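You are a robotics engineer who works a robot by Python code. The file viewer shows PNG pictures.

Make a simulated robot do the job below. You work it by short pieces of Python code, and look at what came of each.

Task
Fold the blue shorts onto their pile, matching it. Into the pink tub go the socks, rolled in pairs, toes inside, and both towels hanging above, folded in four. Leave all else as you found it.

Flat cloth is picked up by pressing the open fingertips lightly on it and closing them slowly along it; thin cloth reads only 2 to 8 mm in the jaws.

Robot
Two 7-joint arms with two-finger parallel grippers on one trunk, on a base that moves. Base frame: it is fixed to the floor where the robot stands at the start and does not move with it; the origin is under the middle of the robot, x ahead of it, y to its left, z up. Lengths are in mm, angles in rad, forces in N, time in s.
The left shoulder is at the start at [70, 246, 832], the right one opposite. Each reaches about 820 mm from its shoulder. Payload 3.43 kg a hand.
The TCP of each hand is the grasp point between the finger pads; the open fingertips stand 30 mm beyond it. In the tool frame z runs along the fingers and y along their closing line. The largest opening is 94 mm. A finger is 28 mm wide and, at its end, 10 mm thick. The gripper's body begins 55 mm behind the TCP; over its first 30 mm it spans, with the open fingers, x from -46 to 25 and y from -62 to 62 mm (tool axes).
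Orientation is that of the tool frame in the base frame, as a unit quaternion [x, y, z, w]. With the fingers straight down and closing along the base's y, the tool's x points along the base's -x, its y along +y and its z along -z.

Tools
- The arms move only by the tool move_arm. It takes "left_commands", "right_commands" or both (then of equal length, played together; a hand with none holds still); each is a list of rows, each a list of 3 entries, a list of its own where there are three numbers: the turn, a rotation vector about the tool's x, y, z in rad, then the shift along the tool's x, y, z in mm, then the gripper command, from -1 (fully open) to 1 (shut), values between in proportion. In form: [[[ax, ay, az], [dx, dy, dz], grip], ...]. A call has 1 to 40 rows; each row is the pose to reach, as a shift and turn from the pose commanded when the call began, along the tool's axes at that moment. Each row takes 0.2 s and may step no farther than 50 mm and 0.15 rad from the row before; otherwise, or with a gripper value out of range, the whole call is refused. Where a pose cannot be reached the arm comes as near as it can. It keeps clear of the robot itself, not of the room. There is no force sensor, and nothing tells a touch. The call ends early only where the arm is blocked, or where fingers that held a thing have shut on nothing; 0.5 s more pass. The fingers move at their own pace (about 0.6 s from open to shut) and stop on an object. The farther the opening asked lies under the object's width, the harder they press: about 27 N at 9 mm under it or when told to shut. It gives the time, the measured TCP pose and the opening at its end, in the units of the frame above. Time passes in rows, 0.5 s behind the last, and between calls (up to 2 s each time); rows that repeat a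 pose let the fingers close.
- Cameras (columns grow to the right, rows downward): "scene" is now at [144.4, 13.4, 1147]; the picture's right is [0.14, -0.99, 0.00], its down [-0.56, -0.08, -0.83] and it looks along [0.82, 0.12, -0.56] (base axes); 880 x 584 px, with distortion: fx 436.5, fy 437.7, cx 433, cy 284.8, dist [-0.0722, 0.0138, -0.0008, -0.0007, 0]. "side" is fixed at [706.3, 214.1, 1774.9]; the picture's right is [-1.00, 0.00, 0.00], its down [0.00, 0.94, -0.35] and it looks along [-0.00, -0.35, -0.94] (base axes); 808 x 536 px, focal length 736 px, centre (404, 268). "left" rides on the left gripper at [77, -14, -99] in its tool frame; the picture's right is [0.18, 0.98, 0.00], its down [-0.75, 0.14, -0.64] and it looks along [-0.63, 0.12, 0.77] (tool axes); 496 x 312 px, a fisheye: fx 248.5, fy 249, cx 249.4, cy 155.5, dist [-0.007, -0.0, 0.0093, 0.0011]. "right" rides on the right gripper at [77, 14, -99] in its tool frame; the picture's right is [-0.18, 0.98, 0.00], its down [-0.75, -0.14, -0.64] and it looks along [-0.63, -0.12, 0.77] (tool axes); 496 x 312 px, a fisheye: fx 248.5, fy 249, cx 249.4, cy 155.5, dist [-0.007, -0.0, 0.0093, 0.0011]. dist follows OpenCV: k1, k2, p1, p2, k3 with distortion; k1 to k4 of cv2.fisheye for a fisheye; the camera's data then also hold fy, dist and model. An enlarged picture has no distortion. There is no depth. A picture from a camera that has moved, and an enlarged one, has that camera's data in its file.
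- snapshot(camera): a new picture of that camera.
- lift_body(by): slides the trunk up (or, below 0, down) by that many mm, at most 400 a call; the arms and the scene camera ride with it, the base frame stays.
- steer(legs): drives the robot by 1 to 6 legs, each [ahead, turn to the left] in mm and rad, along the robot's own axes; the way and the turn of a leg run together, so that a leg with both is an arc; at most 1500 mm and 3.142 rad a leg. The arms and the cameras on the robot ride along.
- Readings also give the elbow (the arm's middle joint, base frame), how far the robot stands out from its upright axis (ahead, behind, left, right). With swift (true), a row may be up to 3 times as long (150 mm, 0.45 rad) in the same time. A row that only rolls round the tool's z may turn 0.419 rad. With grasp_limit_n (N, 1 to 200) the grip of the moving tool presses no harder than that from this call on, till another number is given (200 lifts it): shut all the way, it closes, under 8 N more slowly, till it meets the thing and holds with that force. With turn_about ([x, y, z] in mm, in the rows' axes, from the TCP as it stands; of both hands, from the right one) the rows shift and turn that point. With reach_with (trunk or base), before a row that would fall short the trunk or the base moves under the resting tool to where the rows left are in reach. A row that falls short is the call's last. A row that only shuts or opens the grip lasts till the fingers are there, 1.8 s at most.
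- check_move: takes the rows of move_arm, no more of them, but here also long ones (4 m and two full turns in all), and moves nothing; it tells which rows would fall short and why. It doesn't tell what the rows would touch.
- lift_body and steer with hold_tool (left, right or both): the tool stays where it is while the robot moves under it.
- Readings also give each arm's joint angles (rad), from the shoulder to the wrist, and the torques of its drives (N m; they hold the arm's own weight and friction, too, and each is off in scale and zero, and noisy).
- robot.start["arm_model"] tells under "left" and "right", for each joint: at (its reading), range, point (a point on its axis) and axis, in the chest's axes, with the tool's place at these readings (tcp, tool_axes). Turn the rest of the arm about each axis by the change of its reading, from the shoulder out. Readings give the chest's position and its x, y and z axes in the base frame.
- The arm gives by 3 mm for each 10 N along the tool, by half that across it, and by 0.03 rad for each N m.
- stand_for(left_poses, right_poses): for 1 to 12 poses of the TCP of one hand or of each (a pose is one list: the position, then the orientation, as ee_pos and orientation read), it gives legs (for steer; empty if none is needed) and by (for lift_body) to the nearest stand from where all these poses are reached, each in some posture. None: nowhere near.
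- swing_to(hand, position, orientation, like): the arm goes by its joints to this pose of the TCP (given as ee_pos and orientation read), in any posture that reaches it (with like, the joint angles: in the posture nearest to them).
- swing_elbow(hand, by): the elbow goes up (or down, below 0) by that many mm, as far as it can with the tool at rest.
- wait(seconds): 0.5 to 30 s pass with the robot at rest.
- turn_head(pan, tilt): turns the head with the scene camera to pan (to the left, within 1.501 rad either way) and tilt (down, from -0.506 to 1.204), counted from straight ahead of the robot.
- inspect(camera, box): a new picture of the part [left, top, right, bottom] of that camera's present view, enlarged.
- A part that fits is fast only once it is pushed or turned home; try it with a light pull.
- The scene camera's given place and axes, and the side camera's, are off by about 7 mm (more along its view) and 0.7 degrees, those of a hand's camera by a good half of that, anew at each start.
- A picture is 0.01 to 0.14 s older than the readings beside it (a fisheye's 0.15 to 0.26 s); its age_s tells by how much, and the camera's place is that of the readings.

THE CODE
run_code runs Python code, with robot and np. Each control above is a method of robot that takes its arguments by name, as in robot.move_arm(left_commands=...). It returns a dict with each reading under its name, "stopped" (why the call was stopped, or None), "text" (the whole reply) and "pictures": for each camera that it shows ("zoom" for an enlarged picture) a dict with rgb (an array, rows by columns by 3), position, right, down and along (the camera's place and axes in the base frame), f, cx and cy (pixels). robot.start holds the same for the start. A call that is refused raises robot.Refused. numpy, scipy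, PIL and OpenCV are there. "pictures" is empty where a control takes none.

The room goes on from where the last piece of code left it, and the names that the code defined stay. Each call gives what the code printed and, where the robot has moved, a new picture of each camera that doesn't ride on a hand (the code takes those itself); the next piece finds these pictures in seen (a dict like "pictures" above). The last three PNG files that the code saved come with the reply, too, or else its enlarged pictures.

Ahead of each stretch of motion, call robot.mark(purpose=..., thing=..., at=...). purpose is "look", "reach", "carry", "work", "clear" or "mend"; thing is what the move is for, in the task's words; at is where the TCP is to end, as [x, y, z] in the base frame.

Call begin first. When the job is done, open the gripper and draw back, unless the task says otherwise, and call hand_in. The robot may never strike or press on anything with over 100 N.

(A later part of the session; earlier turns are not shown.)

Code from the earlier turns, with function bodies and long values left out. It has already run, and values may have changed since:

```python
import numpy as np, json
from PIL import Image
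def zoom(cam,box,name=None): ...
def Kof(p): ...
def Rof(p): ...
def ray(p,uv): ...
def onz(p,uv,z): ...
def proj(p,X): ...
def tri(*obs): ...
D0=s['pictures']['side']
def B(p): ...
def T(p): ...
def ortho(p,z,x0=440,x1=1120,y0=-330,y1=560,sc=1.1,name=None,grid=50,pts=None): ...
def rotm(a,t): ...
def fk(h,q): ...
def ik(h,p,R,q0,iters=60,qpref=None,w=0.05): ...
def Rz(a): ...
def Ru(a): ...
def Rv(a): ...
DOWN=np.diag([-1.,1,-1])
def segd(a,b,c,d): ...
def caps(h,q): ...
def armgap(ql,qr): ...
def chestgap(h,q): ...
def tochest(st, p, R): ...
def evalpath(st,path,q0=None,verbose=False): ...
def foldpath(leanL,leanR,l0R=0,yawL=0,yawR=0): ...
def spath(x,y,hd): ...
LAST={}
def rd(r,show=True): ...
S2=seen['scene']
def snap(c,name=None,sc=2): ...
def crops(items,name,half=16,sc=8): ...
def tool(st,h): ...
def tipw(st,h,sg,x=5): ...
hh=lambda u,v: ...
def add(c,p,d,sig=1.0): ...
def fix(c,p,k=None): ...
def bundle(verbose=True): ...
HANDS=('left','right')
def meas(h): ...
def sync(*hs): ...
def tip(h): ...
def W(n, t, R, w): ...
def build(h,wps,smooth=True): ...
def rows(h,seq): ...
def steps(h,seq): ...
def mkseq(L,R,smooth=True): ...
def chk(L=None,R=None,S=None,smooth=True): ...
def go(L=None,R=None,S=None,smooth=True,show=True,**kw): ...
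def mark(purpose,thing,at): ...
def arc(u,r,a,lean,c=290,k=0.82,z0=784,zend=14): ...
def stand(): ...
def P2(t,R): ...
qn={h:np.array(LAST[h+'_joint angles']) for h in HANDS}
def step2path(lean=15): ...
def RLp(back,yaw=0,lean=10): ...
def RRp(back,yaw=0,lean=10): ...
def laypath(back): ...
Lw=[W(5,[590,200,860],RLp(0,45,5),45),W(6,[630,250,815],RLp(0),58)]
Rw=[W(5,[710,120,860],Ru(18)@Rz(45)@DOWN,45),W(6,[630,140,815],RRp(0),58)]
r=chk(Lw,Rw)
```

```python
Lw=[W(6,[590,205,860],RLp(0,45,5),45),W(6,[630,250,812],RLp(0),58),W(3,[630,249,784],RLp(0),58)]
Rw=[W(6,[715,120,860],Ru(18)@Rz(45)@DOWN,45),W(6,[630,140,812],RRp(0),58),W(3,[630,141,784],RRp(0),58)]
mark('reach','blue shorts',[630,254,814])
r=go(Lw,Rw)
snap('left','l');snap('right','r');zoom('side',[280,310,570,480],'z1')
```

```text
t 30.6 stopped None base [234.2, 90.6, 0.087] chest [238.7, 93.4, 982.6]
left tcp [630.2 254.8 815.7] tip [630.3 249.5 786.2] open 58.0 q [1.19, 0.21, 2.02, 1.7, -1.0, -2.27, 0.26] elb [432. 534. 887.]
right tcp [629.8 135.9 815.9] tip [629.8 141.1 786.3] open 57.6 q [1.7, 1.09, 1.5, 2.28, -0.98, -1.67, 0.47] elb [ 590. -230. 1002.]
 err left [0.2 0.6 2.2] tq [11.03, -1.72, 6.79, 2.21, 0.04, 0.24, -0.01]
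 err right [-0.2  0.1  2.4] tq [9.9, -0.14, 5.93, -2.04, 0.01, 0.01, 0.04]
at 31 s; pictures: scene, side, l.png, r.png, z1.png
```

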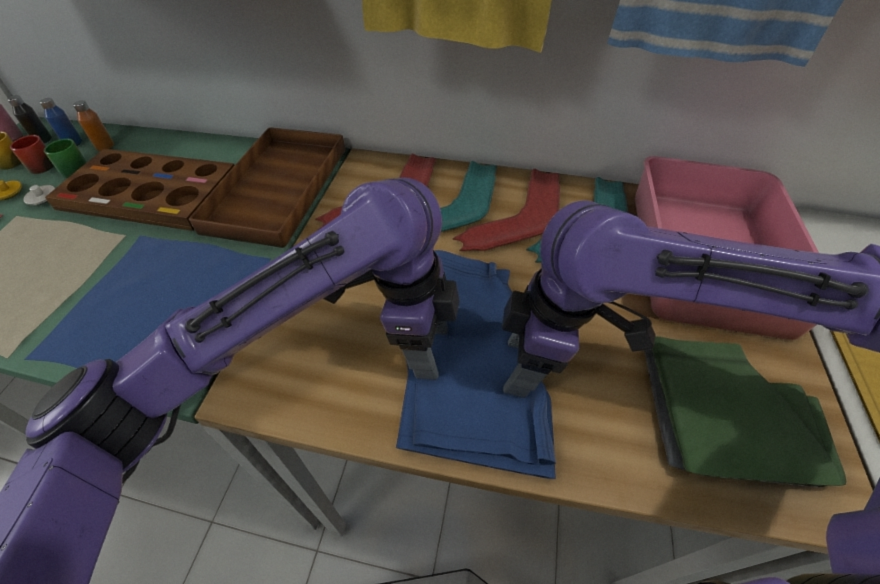

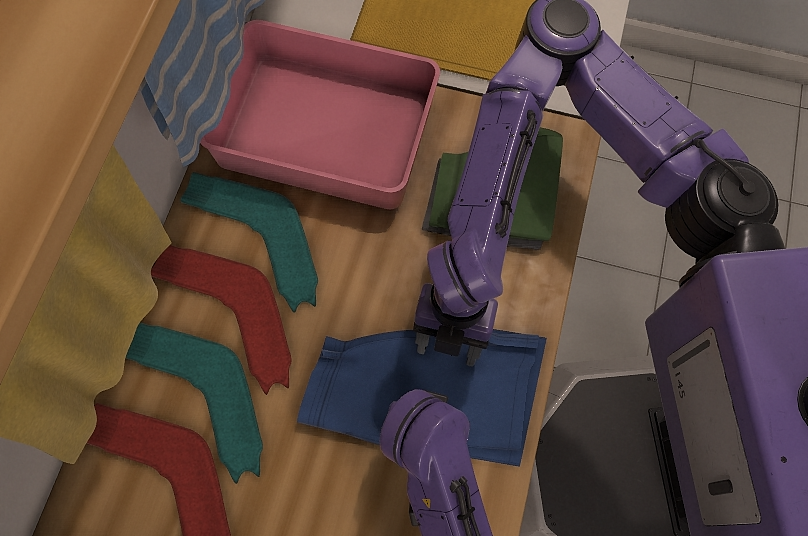

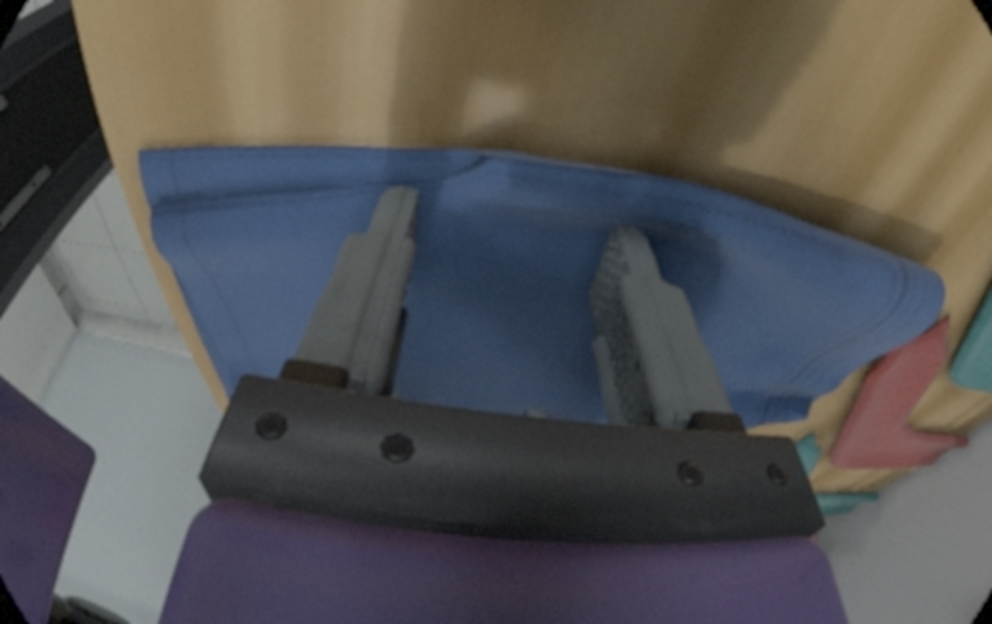

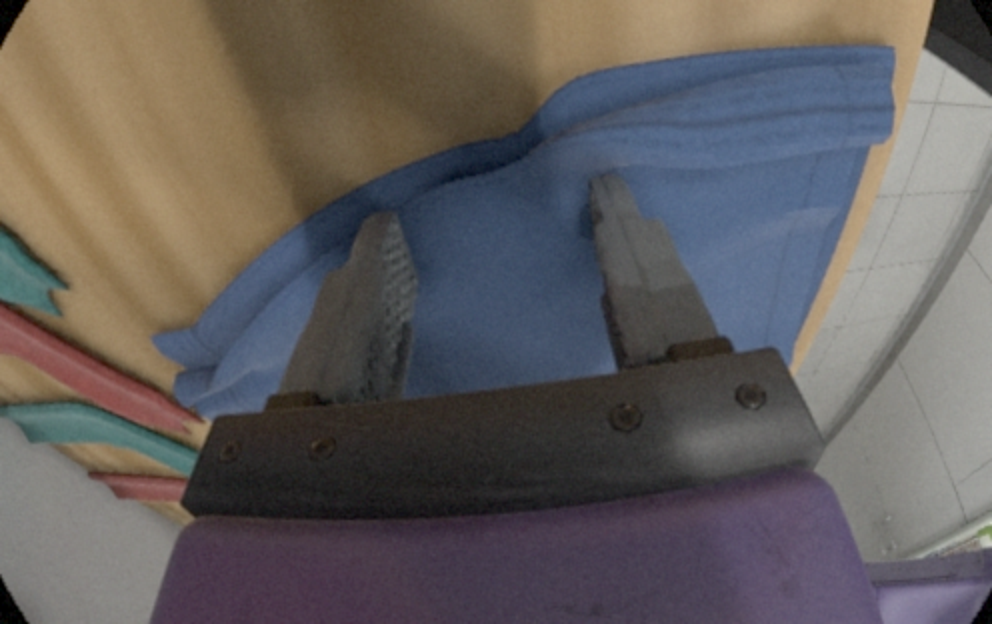

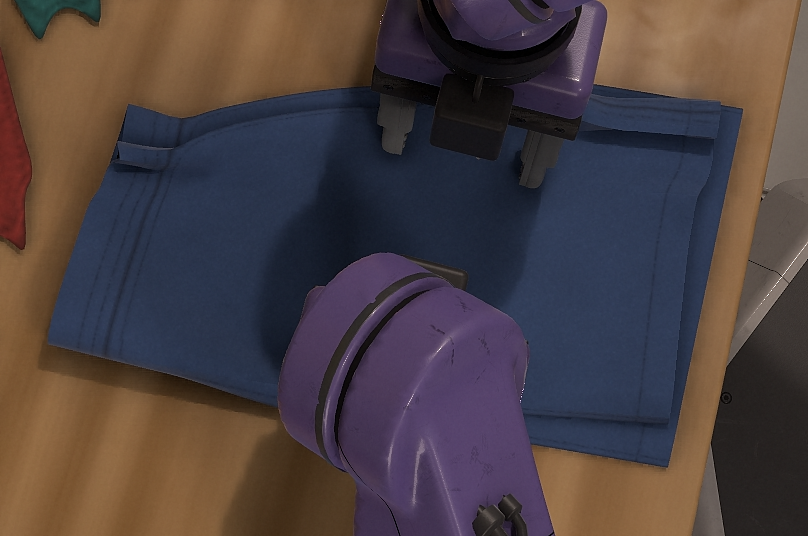

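```python
mark('work','blue shorts',[630,254,850])
r=go([W(9,[630,249,784],RLp(0),4),W(2,[630,249,786],RLp(0),0)],[W(9,[630,141,784],RRp(0),4),W(2,[630,141,786],RRp(0),0)],smooth=False)
snap('left','l');snap('right','r');zoom('side',[280,310,570,480],'z1')
```

```text
t 33.6 stopped None base [234.2, 90.6, 0.087] chest [238.9, 93.6, 982.5]
left tcp [630.  254.4 816.5] tip [630.  249.2 787. ] open 7.5 q [1.2, 0.21, 2.01, 1.7, -1.0, -2.26, 0.26] elb [433. 534. 889.]
right tcp [629.9 136.  817.5] tip [629.9 141.4 788. ] open 9.4 q [1.71, 1.1, 1.5, 2.29, -0.98, -1.66, 0.46] elb [ 588. -232. 1002.]
 err left [-0.   0.2  1. ] tq [12.71, -2.14, 7.32, 2.45, 0.15, 0.22, -0.02]
 err right [-0.1  0.3  2. ] tq [8.95, 0.52, 5.42, -2.27, 0.18, -0.11, 0.04]
at 34 s; pictures: scene, side, l.png, r.png, z1.png
```

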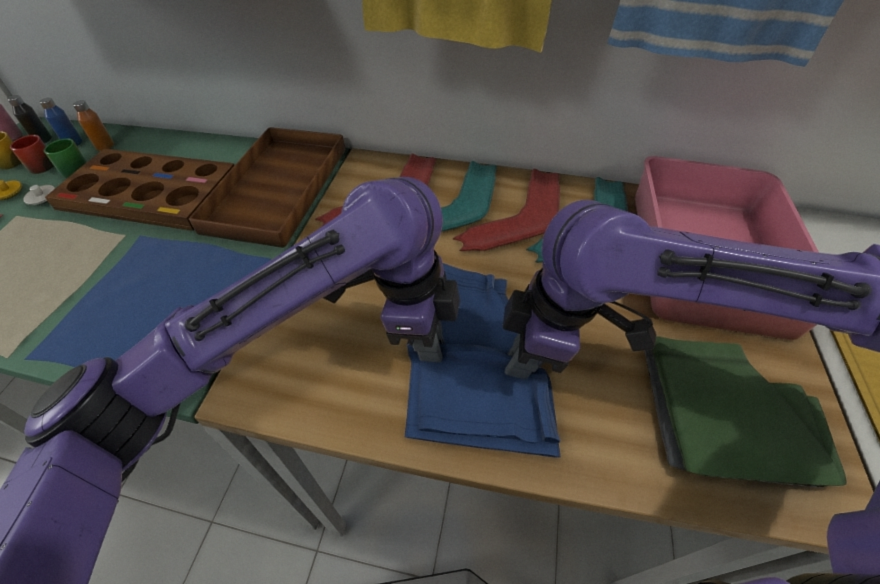

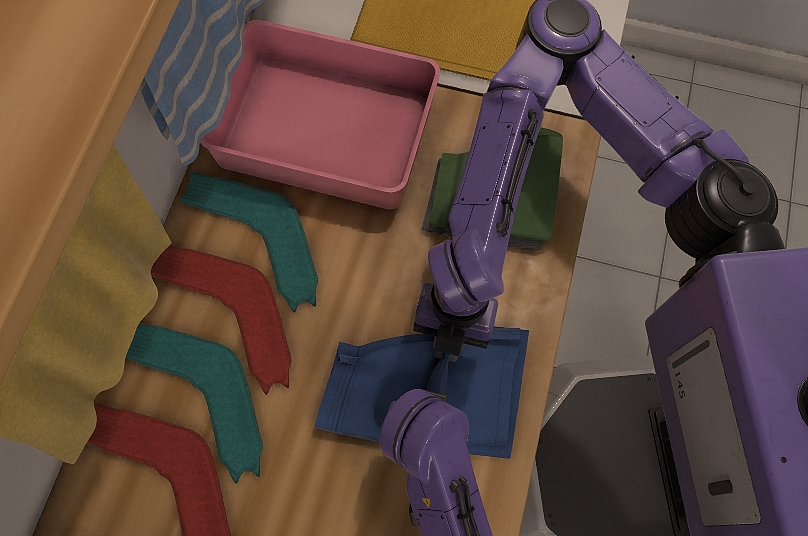

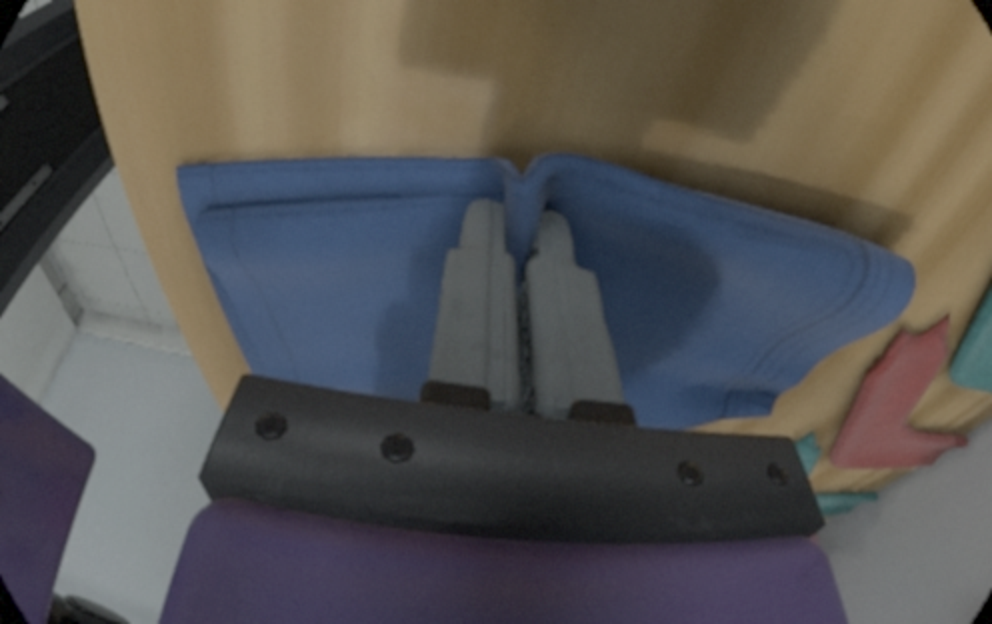

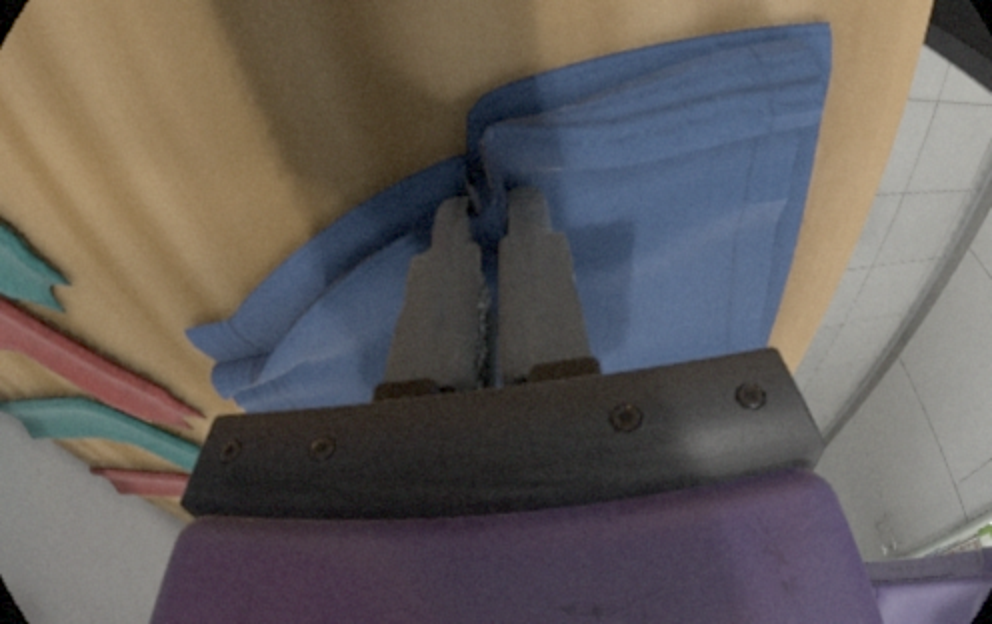

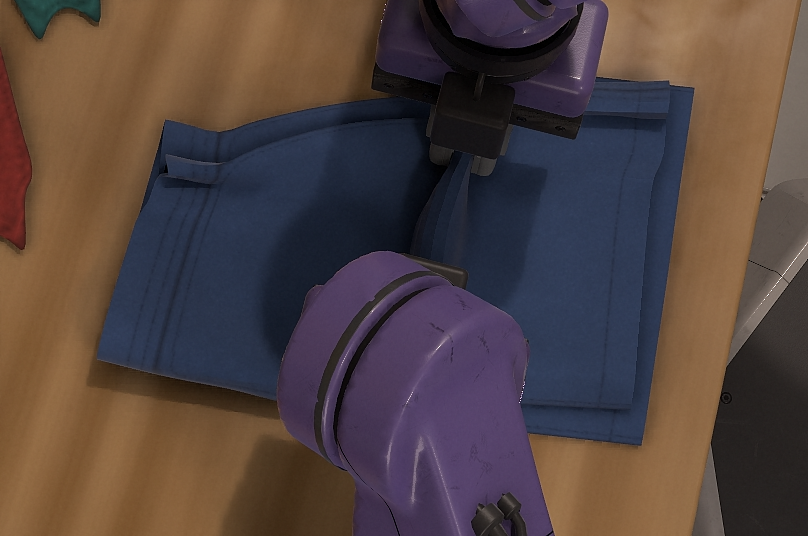

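```python
mark('carry','blue shorts',[630,254,1020])
r=go([W(3,[630,249,830],RLp(0),0),W(6,[640,240,990],RLp(0),0)],[W(3,[630,141,830],RRp(0),0),W(6,[640,132,990],RRp(0),0)])
snap('left','l');snap('right','r')
```

```text
t 36.1 stopped None base [234.2, 90.6, 0.087] chest [239.7, 93.3, 982.8]
left tcp [ 640.5  245.1 1019.4] tip [640.4 239.9 989.9] open 7.4 q [1.77, 0.11, 2.0, 1.38, -0.41, -2.43, 0.39] elb [ 452.  509. 1052.]
right tcp [ 640.3  126.7 1019. ] tip [640.2 132.  989.5] open 8.6 q [2.14, 0.98, 1.62, 2.0, -0.28, -2.14, 0.63] elb [ 580. -213. 1084.]
 err left [ 0.5 -0.1 -0.1] tq [14.46, 0.6, 8.54, -0.74, -0.01, 0.28, -0.05]
 err right [ 0.3 -0.1 -0.5] tq [12.06, -1.9, 7.24, -5.8, 0.02, -0.02, 0.1]
at 37 s; pictures: scene, side, l.png, r.png
```

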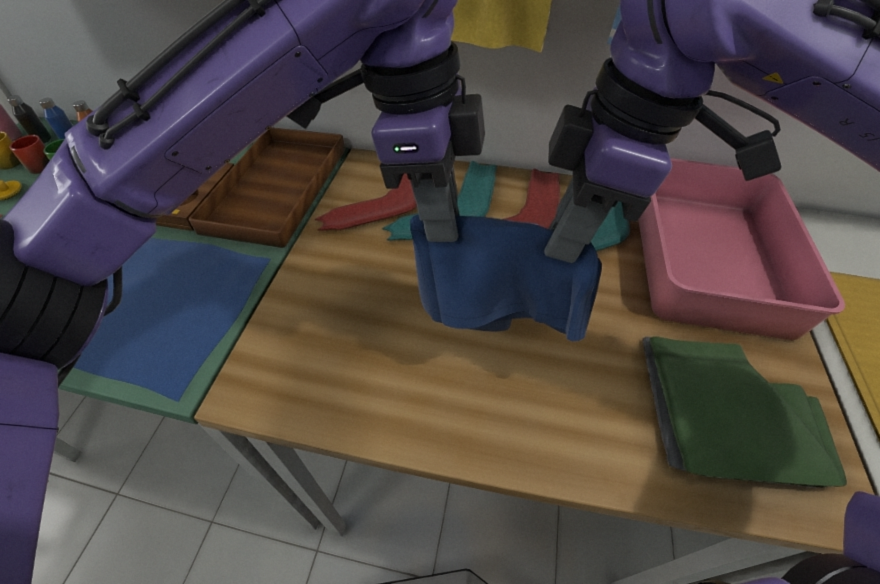

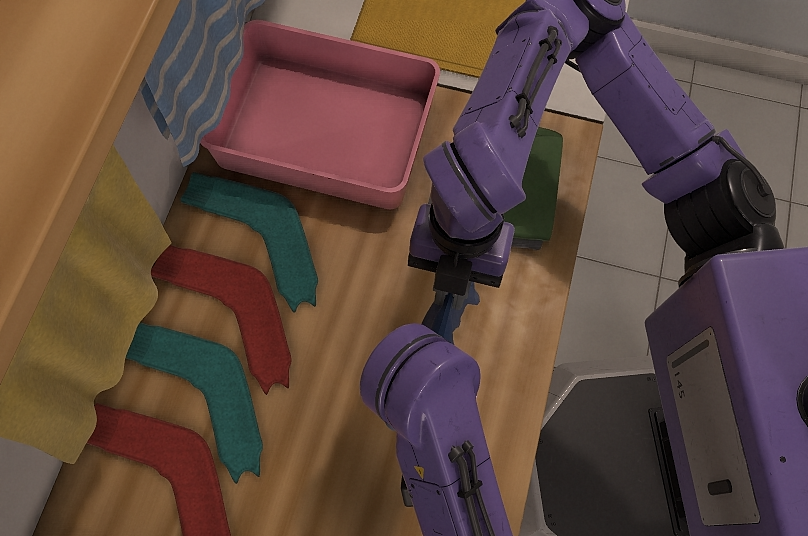

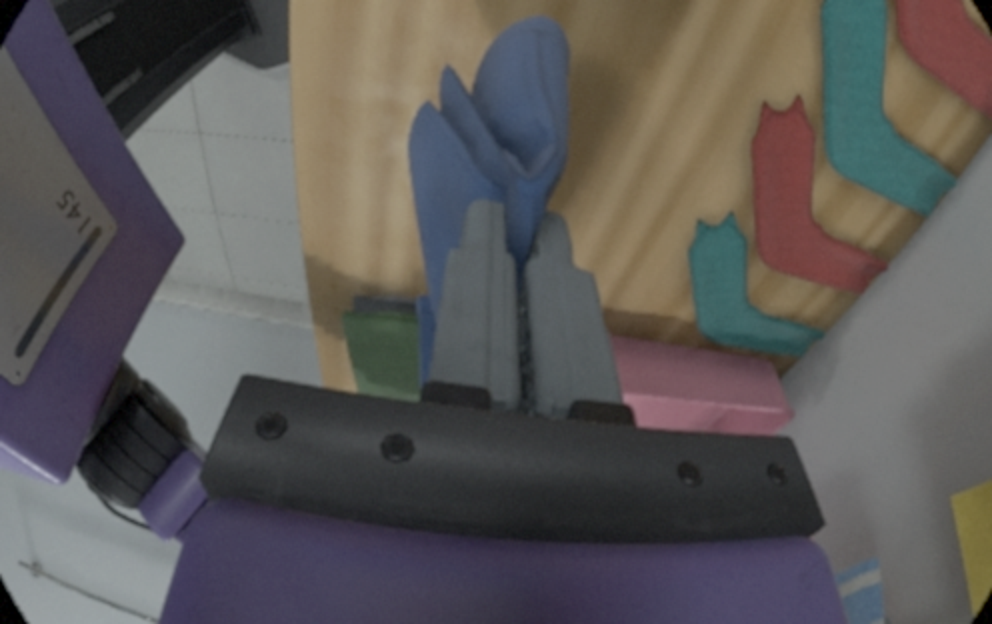

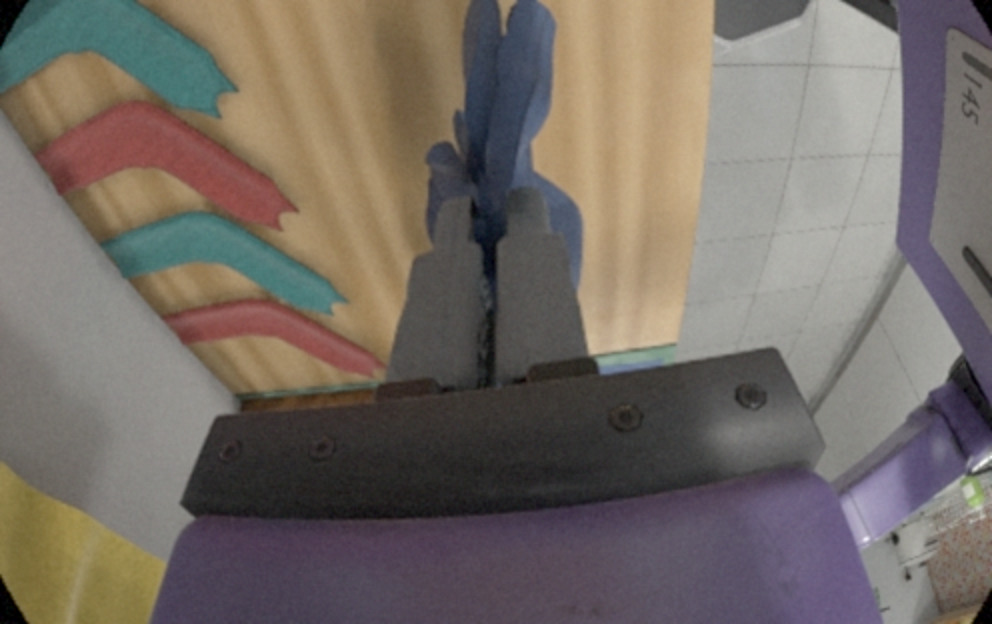

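```python
mark('carry','blue shorts',[567,-105,1020])
r=rd(robot.steer(legs=[[0,float(np.radians(-47))]]));sync()
print(stand())
snap('left','l');snap('right','r')
```

```text
t 39.7 stopped None base [238.6, 90.2, -0.705] chest [239.1, 93.3, 982.9]
left tcp [ 576.1  -92.8 1019.3] tip [572.4 -96.4 989.8] open 7.2 q [1.77, 0.11, 2.0, 1.38, -0.41, -2.43, 0.39] elb [ 634.  227. 1052.]
right tcp [ 491.3 -175.7 1019.7] tip [ 495.  -172.   990.2] open 8.8 q [2.14, 0.98, 1.62, 2.0, -0.28, -2.14, 0.63] elb [ 206. -370. 1084.]
(np.float64(207.07003096439666), np.float64(151.6433390439679), np.float64(-25.60620677072913), np.float64(982.9))
at 40 s; pictures: scene, side, l.png, r.png
```

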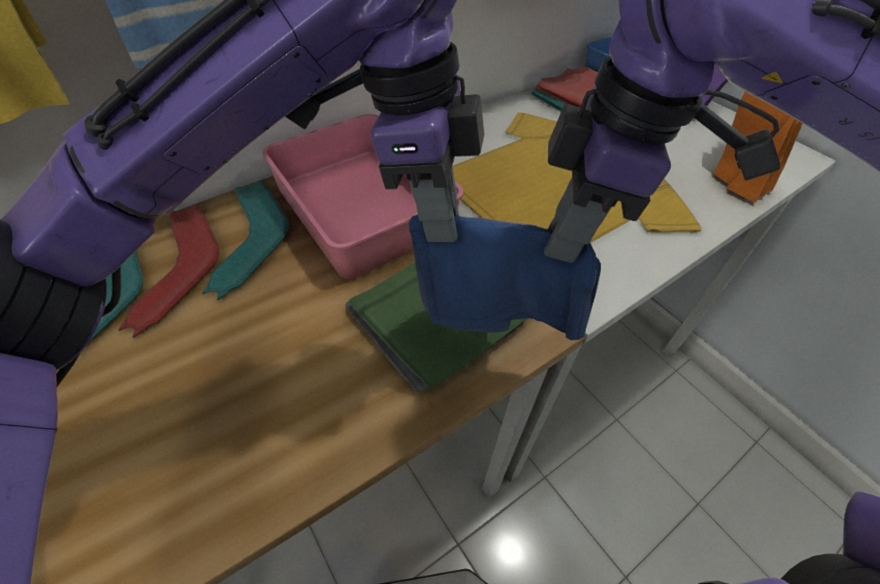

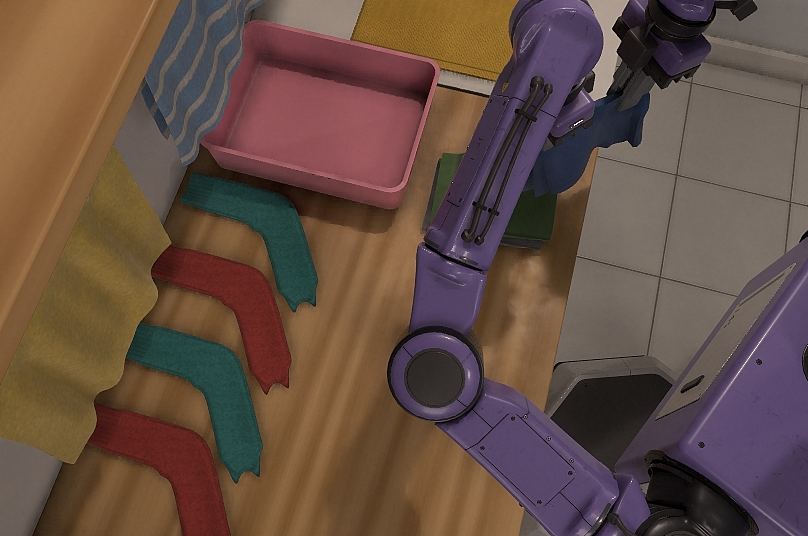

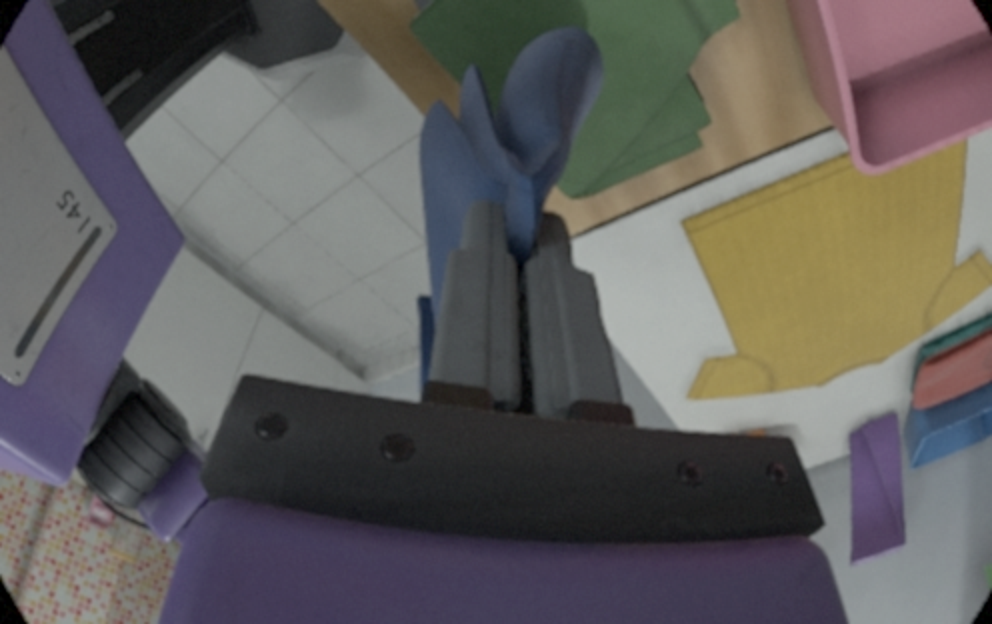

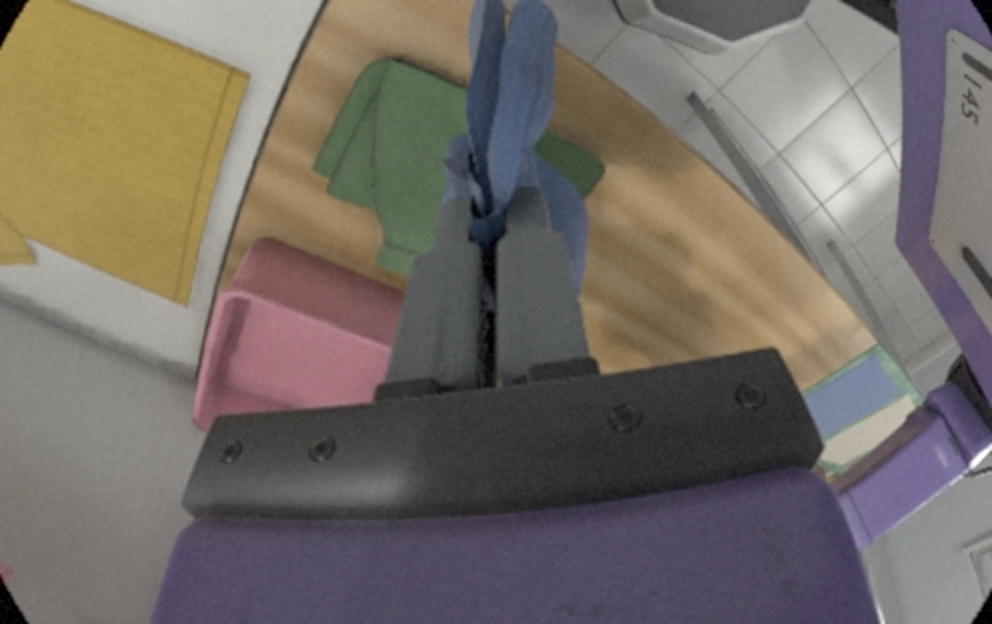

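```python
fS2=fix('scene',S2);fD0=fix('side',D0)
for z in (860,870,880,890):
    print(z,T(onz(fS2,[(700,294),(800,307)],z))[:,0],T(onz(fD0,[(429,100),(412,170)],z))[:,0])
a=ortho(fS2,875,x0=680,x1=1090,y0=-290,y1=10,sc=1.6);b=ortho(fD0,875,x0=680,x1=1090,y0=-290,y1=10,sc=1.6)
I=Image.new('RGB',(a.width*2,a.height));I.paste(a,(0,0));I.paste(b,(a.width,0));I.save('o3.png')
def lay(a,z,back,yaw=4):
    Q=Rz(yaw);c=np.array([537,-129,0])
    return (c+Q@[a,54,z],RLp(back,yaw)),(c+Q@[a,-54,z],RRp(back,yaw))
def both(lst,w=0):
    return [W(n,*p[0],w) for n,p in lst],[W(n,*p[1],w) for n,p in lst]
lst=[(4,lay(85,990,0,-17)),(4,lay(168,978,0)),(3,lay(150,935,8)),(3,lay(116,893,16)),(3,lay(70,852,26)),(3,lay(35,830,33)),(2,lay(22,822,35))]
r=chk(*both(lst))
```

```text
860 [740.  743.1] [746.2 742.2]
870 [730.3 733.4] [744.9 740.9]
880 [720.7 723.7] [743.6 739.7]
890 [711.  713.9] [742.3 738.5]
{'left': (22, (np.float64(25.4), 0.125)), 'right': (22, (np.float64(37.2), 0.124))}
every row is in reach
at 40 s; pictures: scene, side, o3.png
```

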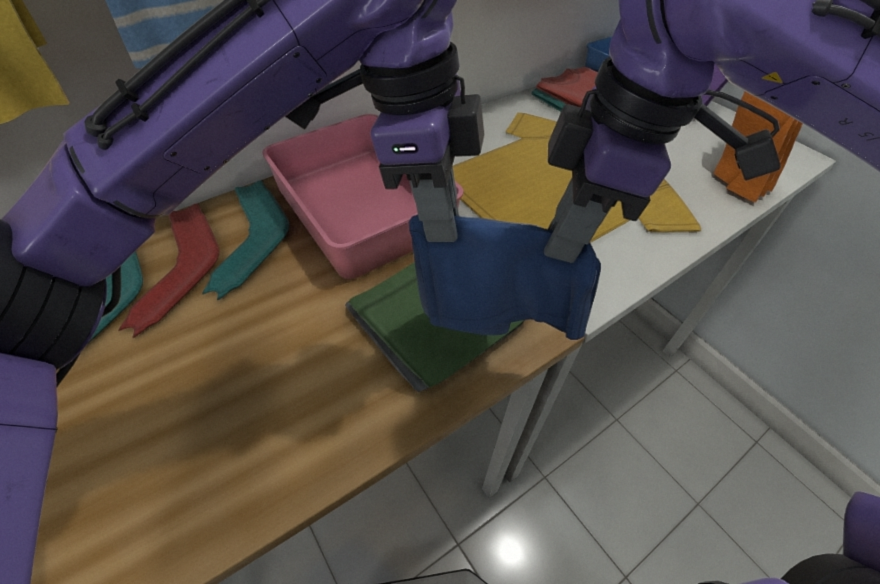

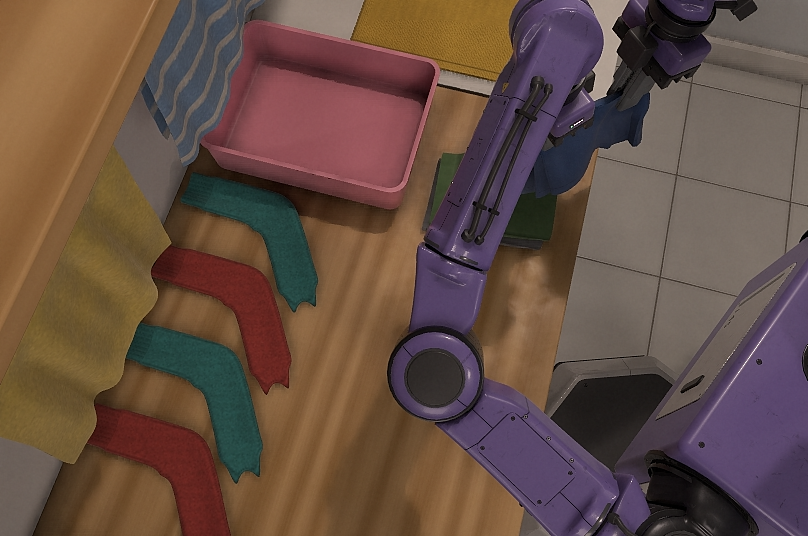

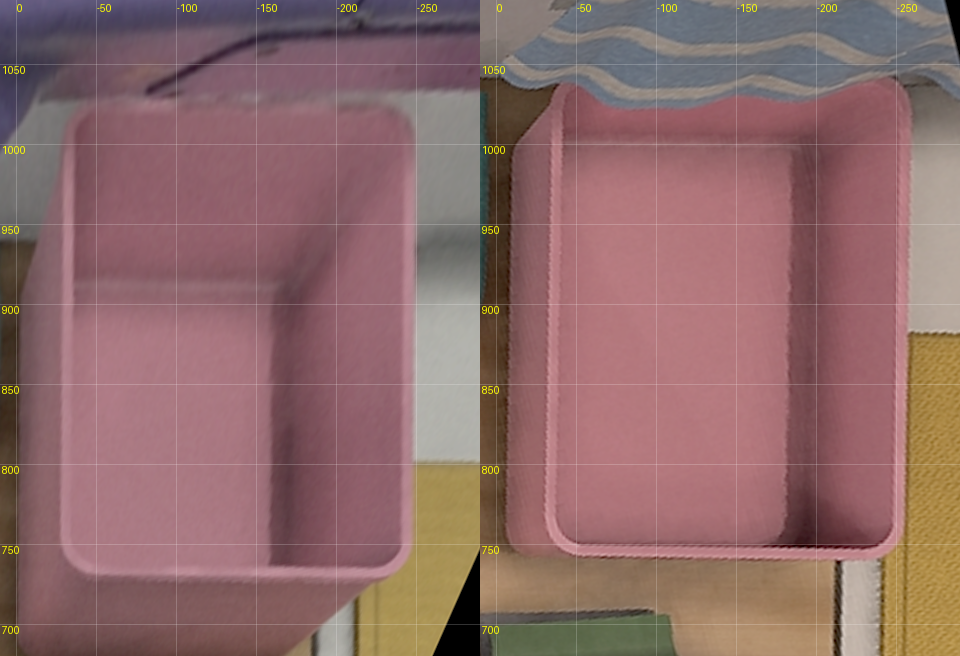

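```python
lst=[(4,lay(90,990,0,-17)),(5,lay(176,975,0)),(3,lay(158,935,8)),(3,lay(124,895,16))]
mark('carry','blue shorts',[655,-70,925])
r=go(*both(lst))
Lp=snap('left','l');Rp=snap('right','r');zoom('side',[400,90,600,270],'z1')
```

```text
t 44.1 stopped None base [238.6, 90.2, -0.705] chest [239.3, 93.3, 982.5]
left tcp [648.2 -61.7 923.2] tip [656.5 -66.3 894.7] open 7.0 q [1.72, 0.35, 1.76, 1.73, -0.99, -2.1, 0.99] elb [ 658.  288. 1029.]
right tcp [ 656.7 -179.4  923.9] tip [ 664.3 -173.6  895.5] open 8.2 q [1.54, 0.65, 1.96, 1.62, -0.9, -1.97, -0.5] elb [ 322. -345.  985.]
 err left [-0.3  0.1 -0.2] tq [14.15, -0.81, 9.12, -1.27, -0.23, -0.01, -0.03]
 err right [-0.   0.6  0.5] tq [16.63, 1.18, 8.7, -1.55, -0.06, 0.15, -0.01]
at 44 s; pictures: scene, side, l.png, r.png, z1.png
```

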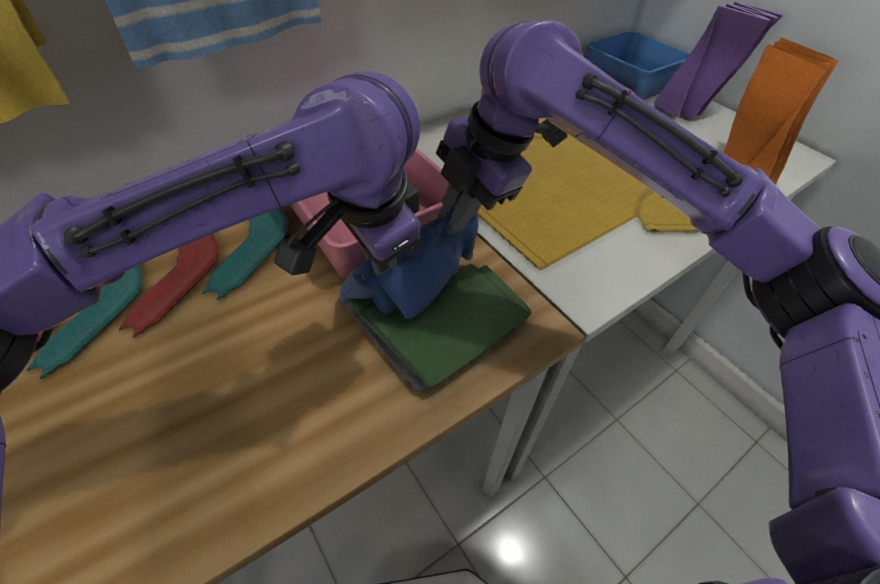

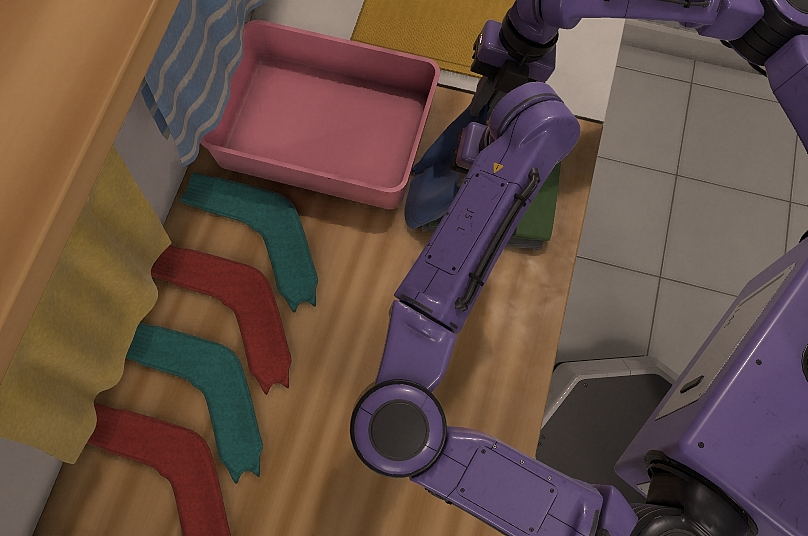

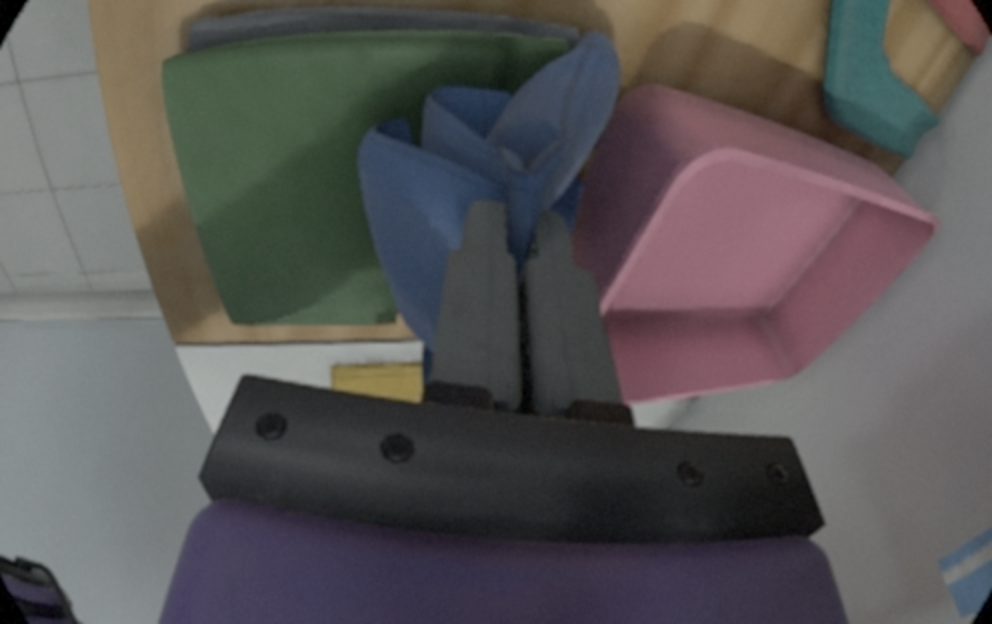

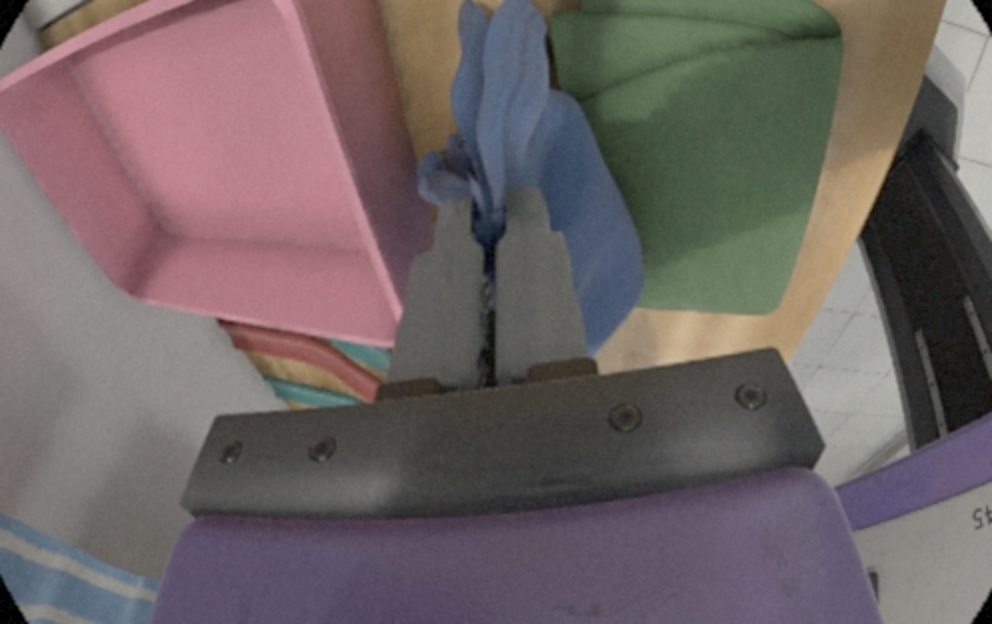

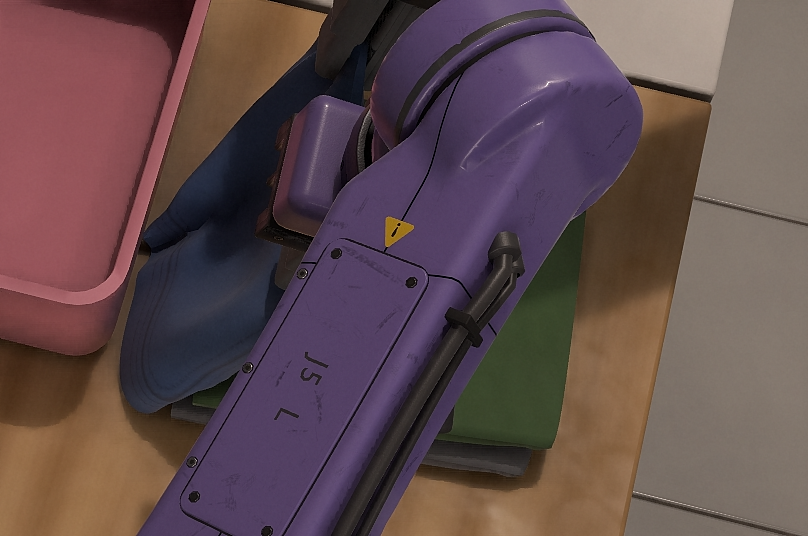

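```python
zoom('scene',[330,200,540,340],'z1');zoom('left',[150,0,340,130],'z2')
fS=fix('scene',snap('scene'))
print(T(tri((fS,(409,319)),(fix('left',Lp),hh(362,150)))[0]))
```

```text
[612.3 -77.  836.3]
at 44 s; pictures: z1.png, z2.png
```

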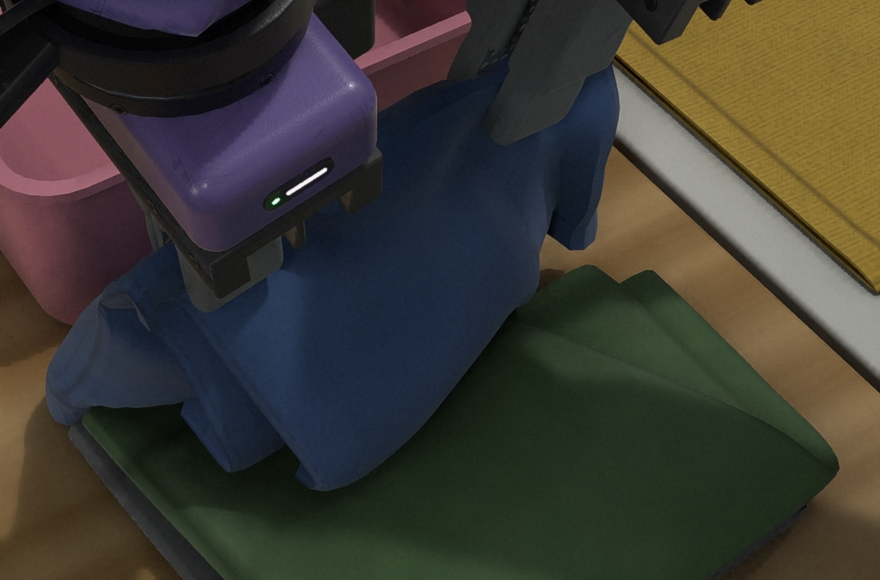

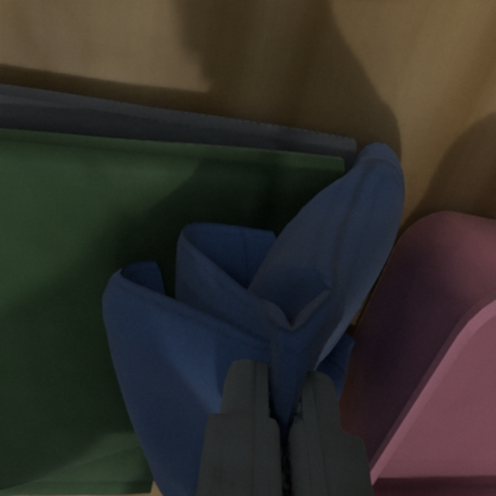

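```python
def zf(cam,box,name=None):
    p=zoom(cam,box,name);base=snap(cam);fb=fix(cam,base)
    Q=Rof(p)@Rof(base).T@Rof(fb);q=dict(p);q['position']=fb['position'];q['right'],q['down'],q['along']=Q;return q
a=zf('scene',[330,200,540,340]);b=zf('left',[150,0,340,130])
for n,u1,u2 in [('low hem corner',(295,476),(157,263)),('up hem corner',(181,408),(273,231)),('low knee',(318,490),(106,290)),('up knee',(232,471),(184,227)),('green waist',(83,412),(343,157)),('waist crease',(66,425),(378,145))]:
    X,e=tri((a,u1),(b,u2));print(n,T(X),e)
```

```text
low hem corner [632.  -73.7 821.2] [1.7, 1.7]
up hem corner [670.4 -54.6 827.7] [0.5, 0.5]
low knee [612.2 -72.  840.9] [3.9, 3.9]
up knee [638.2 -55.4 830.4] [1.4, 1.4]
green waist [689.2 -28.9 824.1] [0.3, 0.3]
waist crease [724.6 -34.  778.3] [1.7, 1.7]
at 44 s; pictures: 090_zoom.png, 092_zoom.png
```

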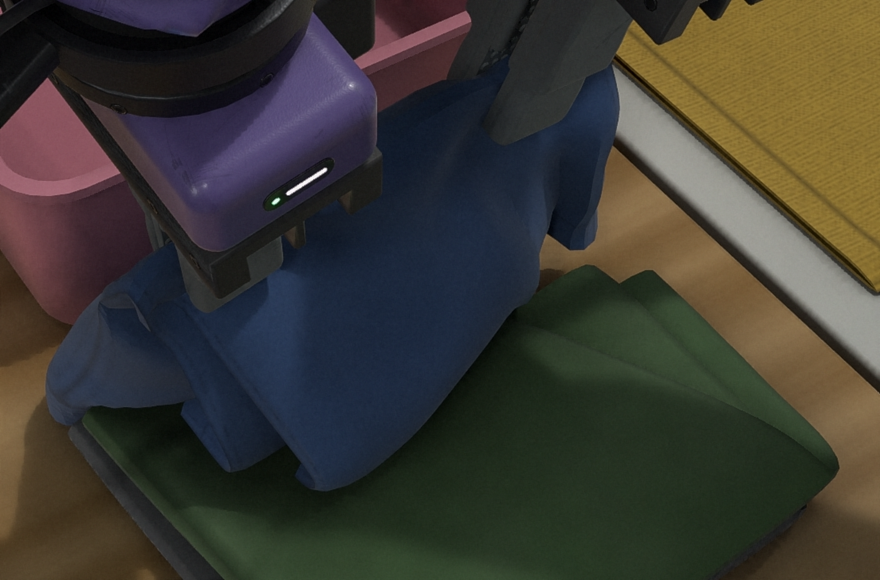

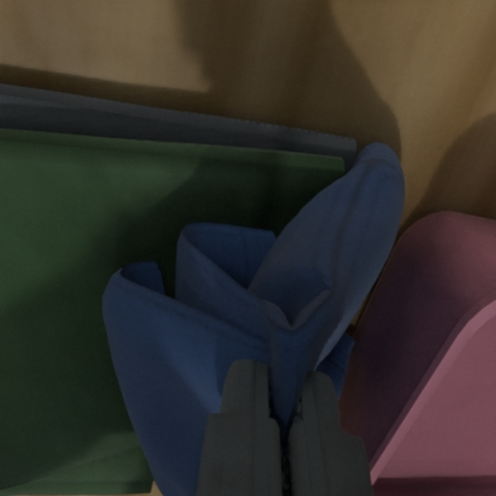

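```python
lst=[(3,lay(76,866,24)),(3,lay(38,842,32)),(2,lay(24,829,35))]
mark('carry','blue shorts',[540,-70,853])
r=go(*both(lst))
Lp=snap('left','l');Rp=snap('right','r');zoom('scene',[320,220,560,400],'z1')
```

```text
t 46.6 stopped None base [238.6, 90.2, -0.705] chest [239.0, 93.2, 983.0]
left tcp [539.4 -69.3 853.5] tip [556.6 -73.4 829.3] open 6.9 q [1.82, 0.1, 1.48, 1.99, -1.17, -2.15, 1.5] elb [ 631.  221. 1052.]
right tcp [ 548.3 -187.4  853.3] tip [ 564.9 -181.1  829.1] open 8.1 q [1.12, 1.22, 2.13, 2.31, -1.37, -1.36, -0.69] elb [ 156. -389.  943.]
 err left [-0.5  0.1  0.3] tq [11.07, 0.43, 8.57, -1.53, -0.5, -0.25, -0.01]
 err right [0.2 0.2 0.1] tq [10.86, 2.92, 7.75, -1.53, -0.17, 0.29, 0.07]
at 47 s; pictures: scene, side, l.png, r.png, z1.png
```

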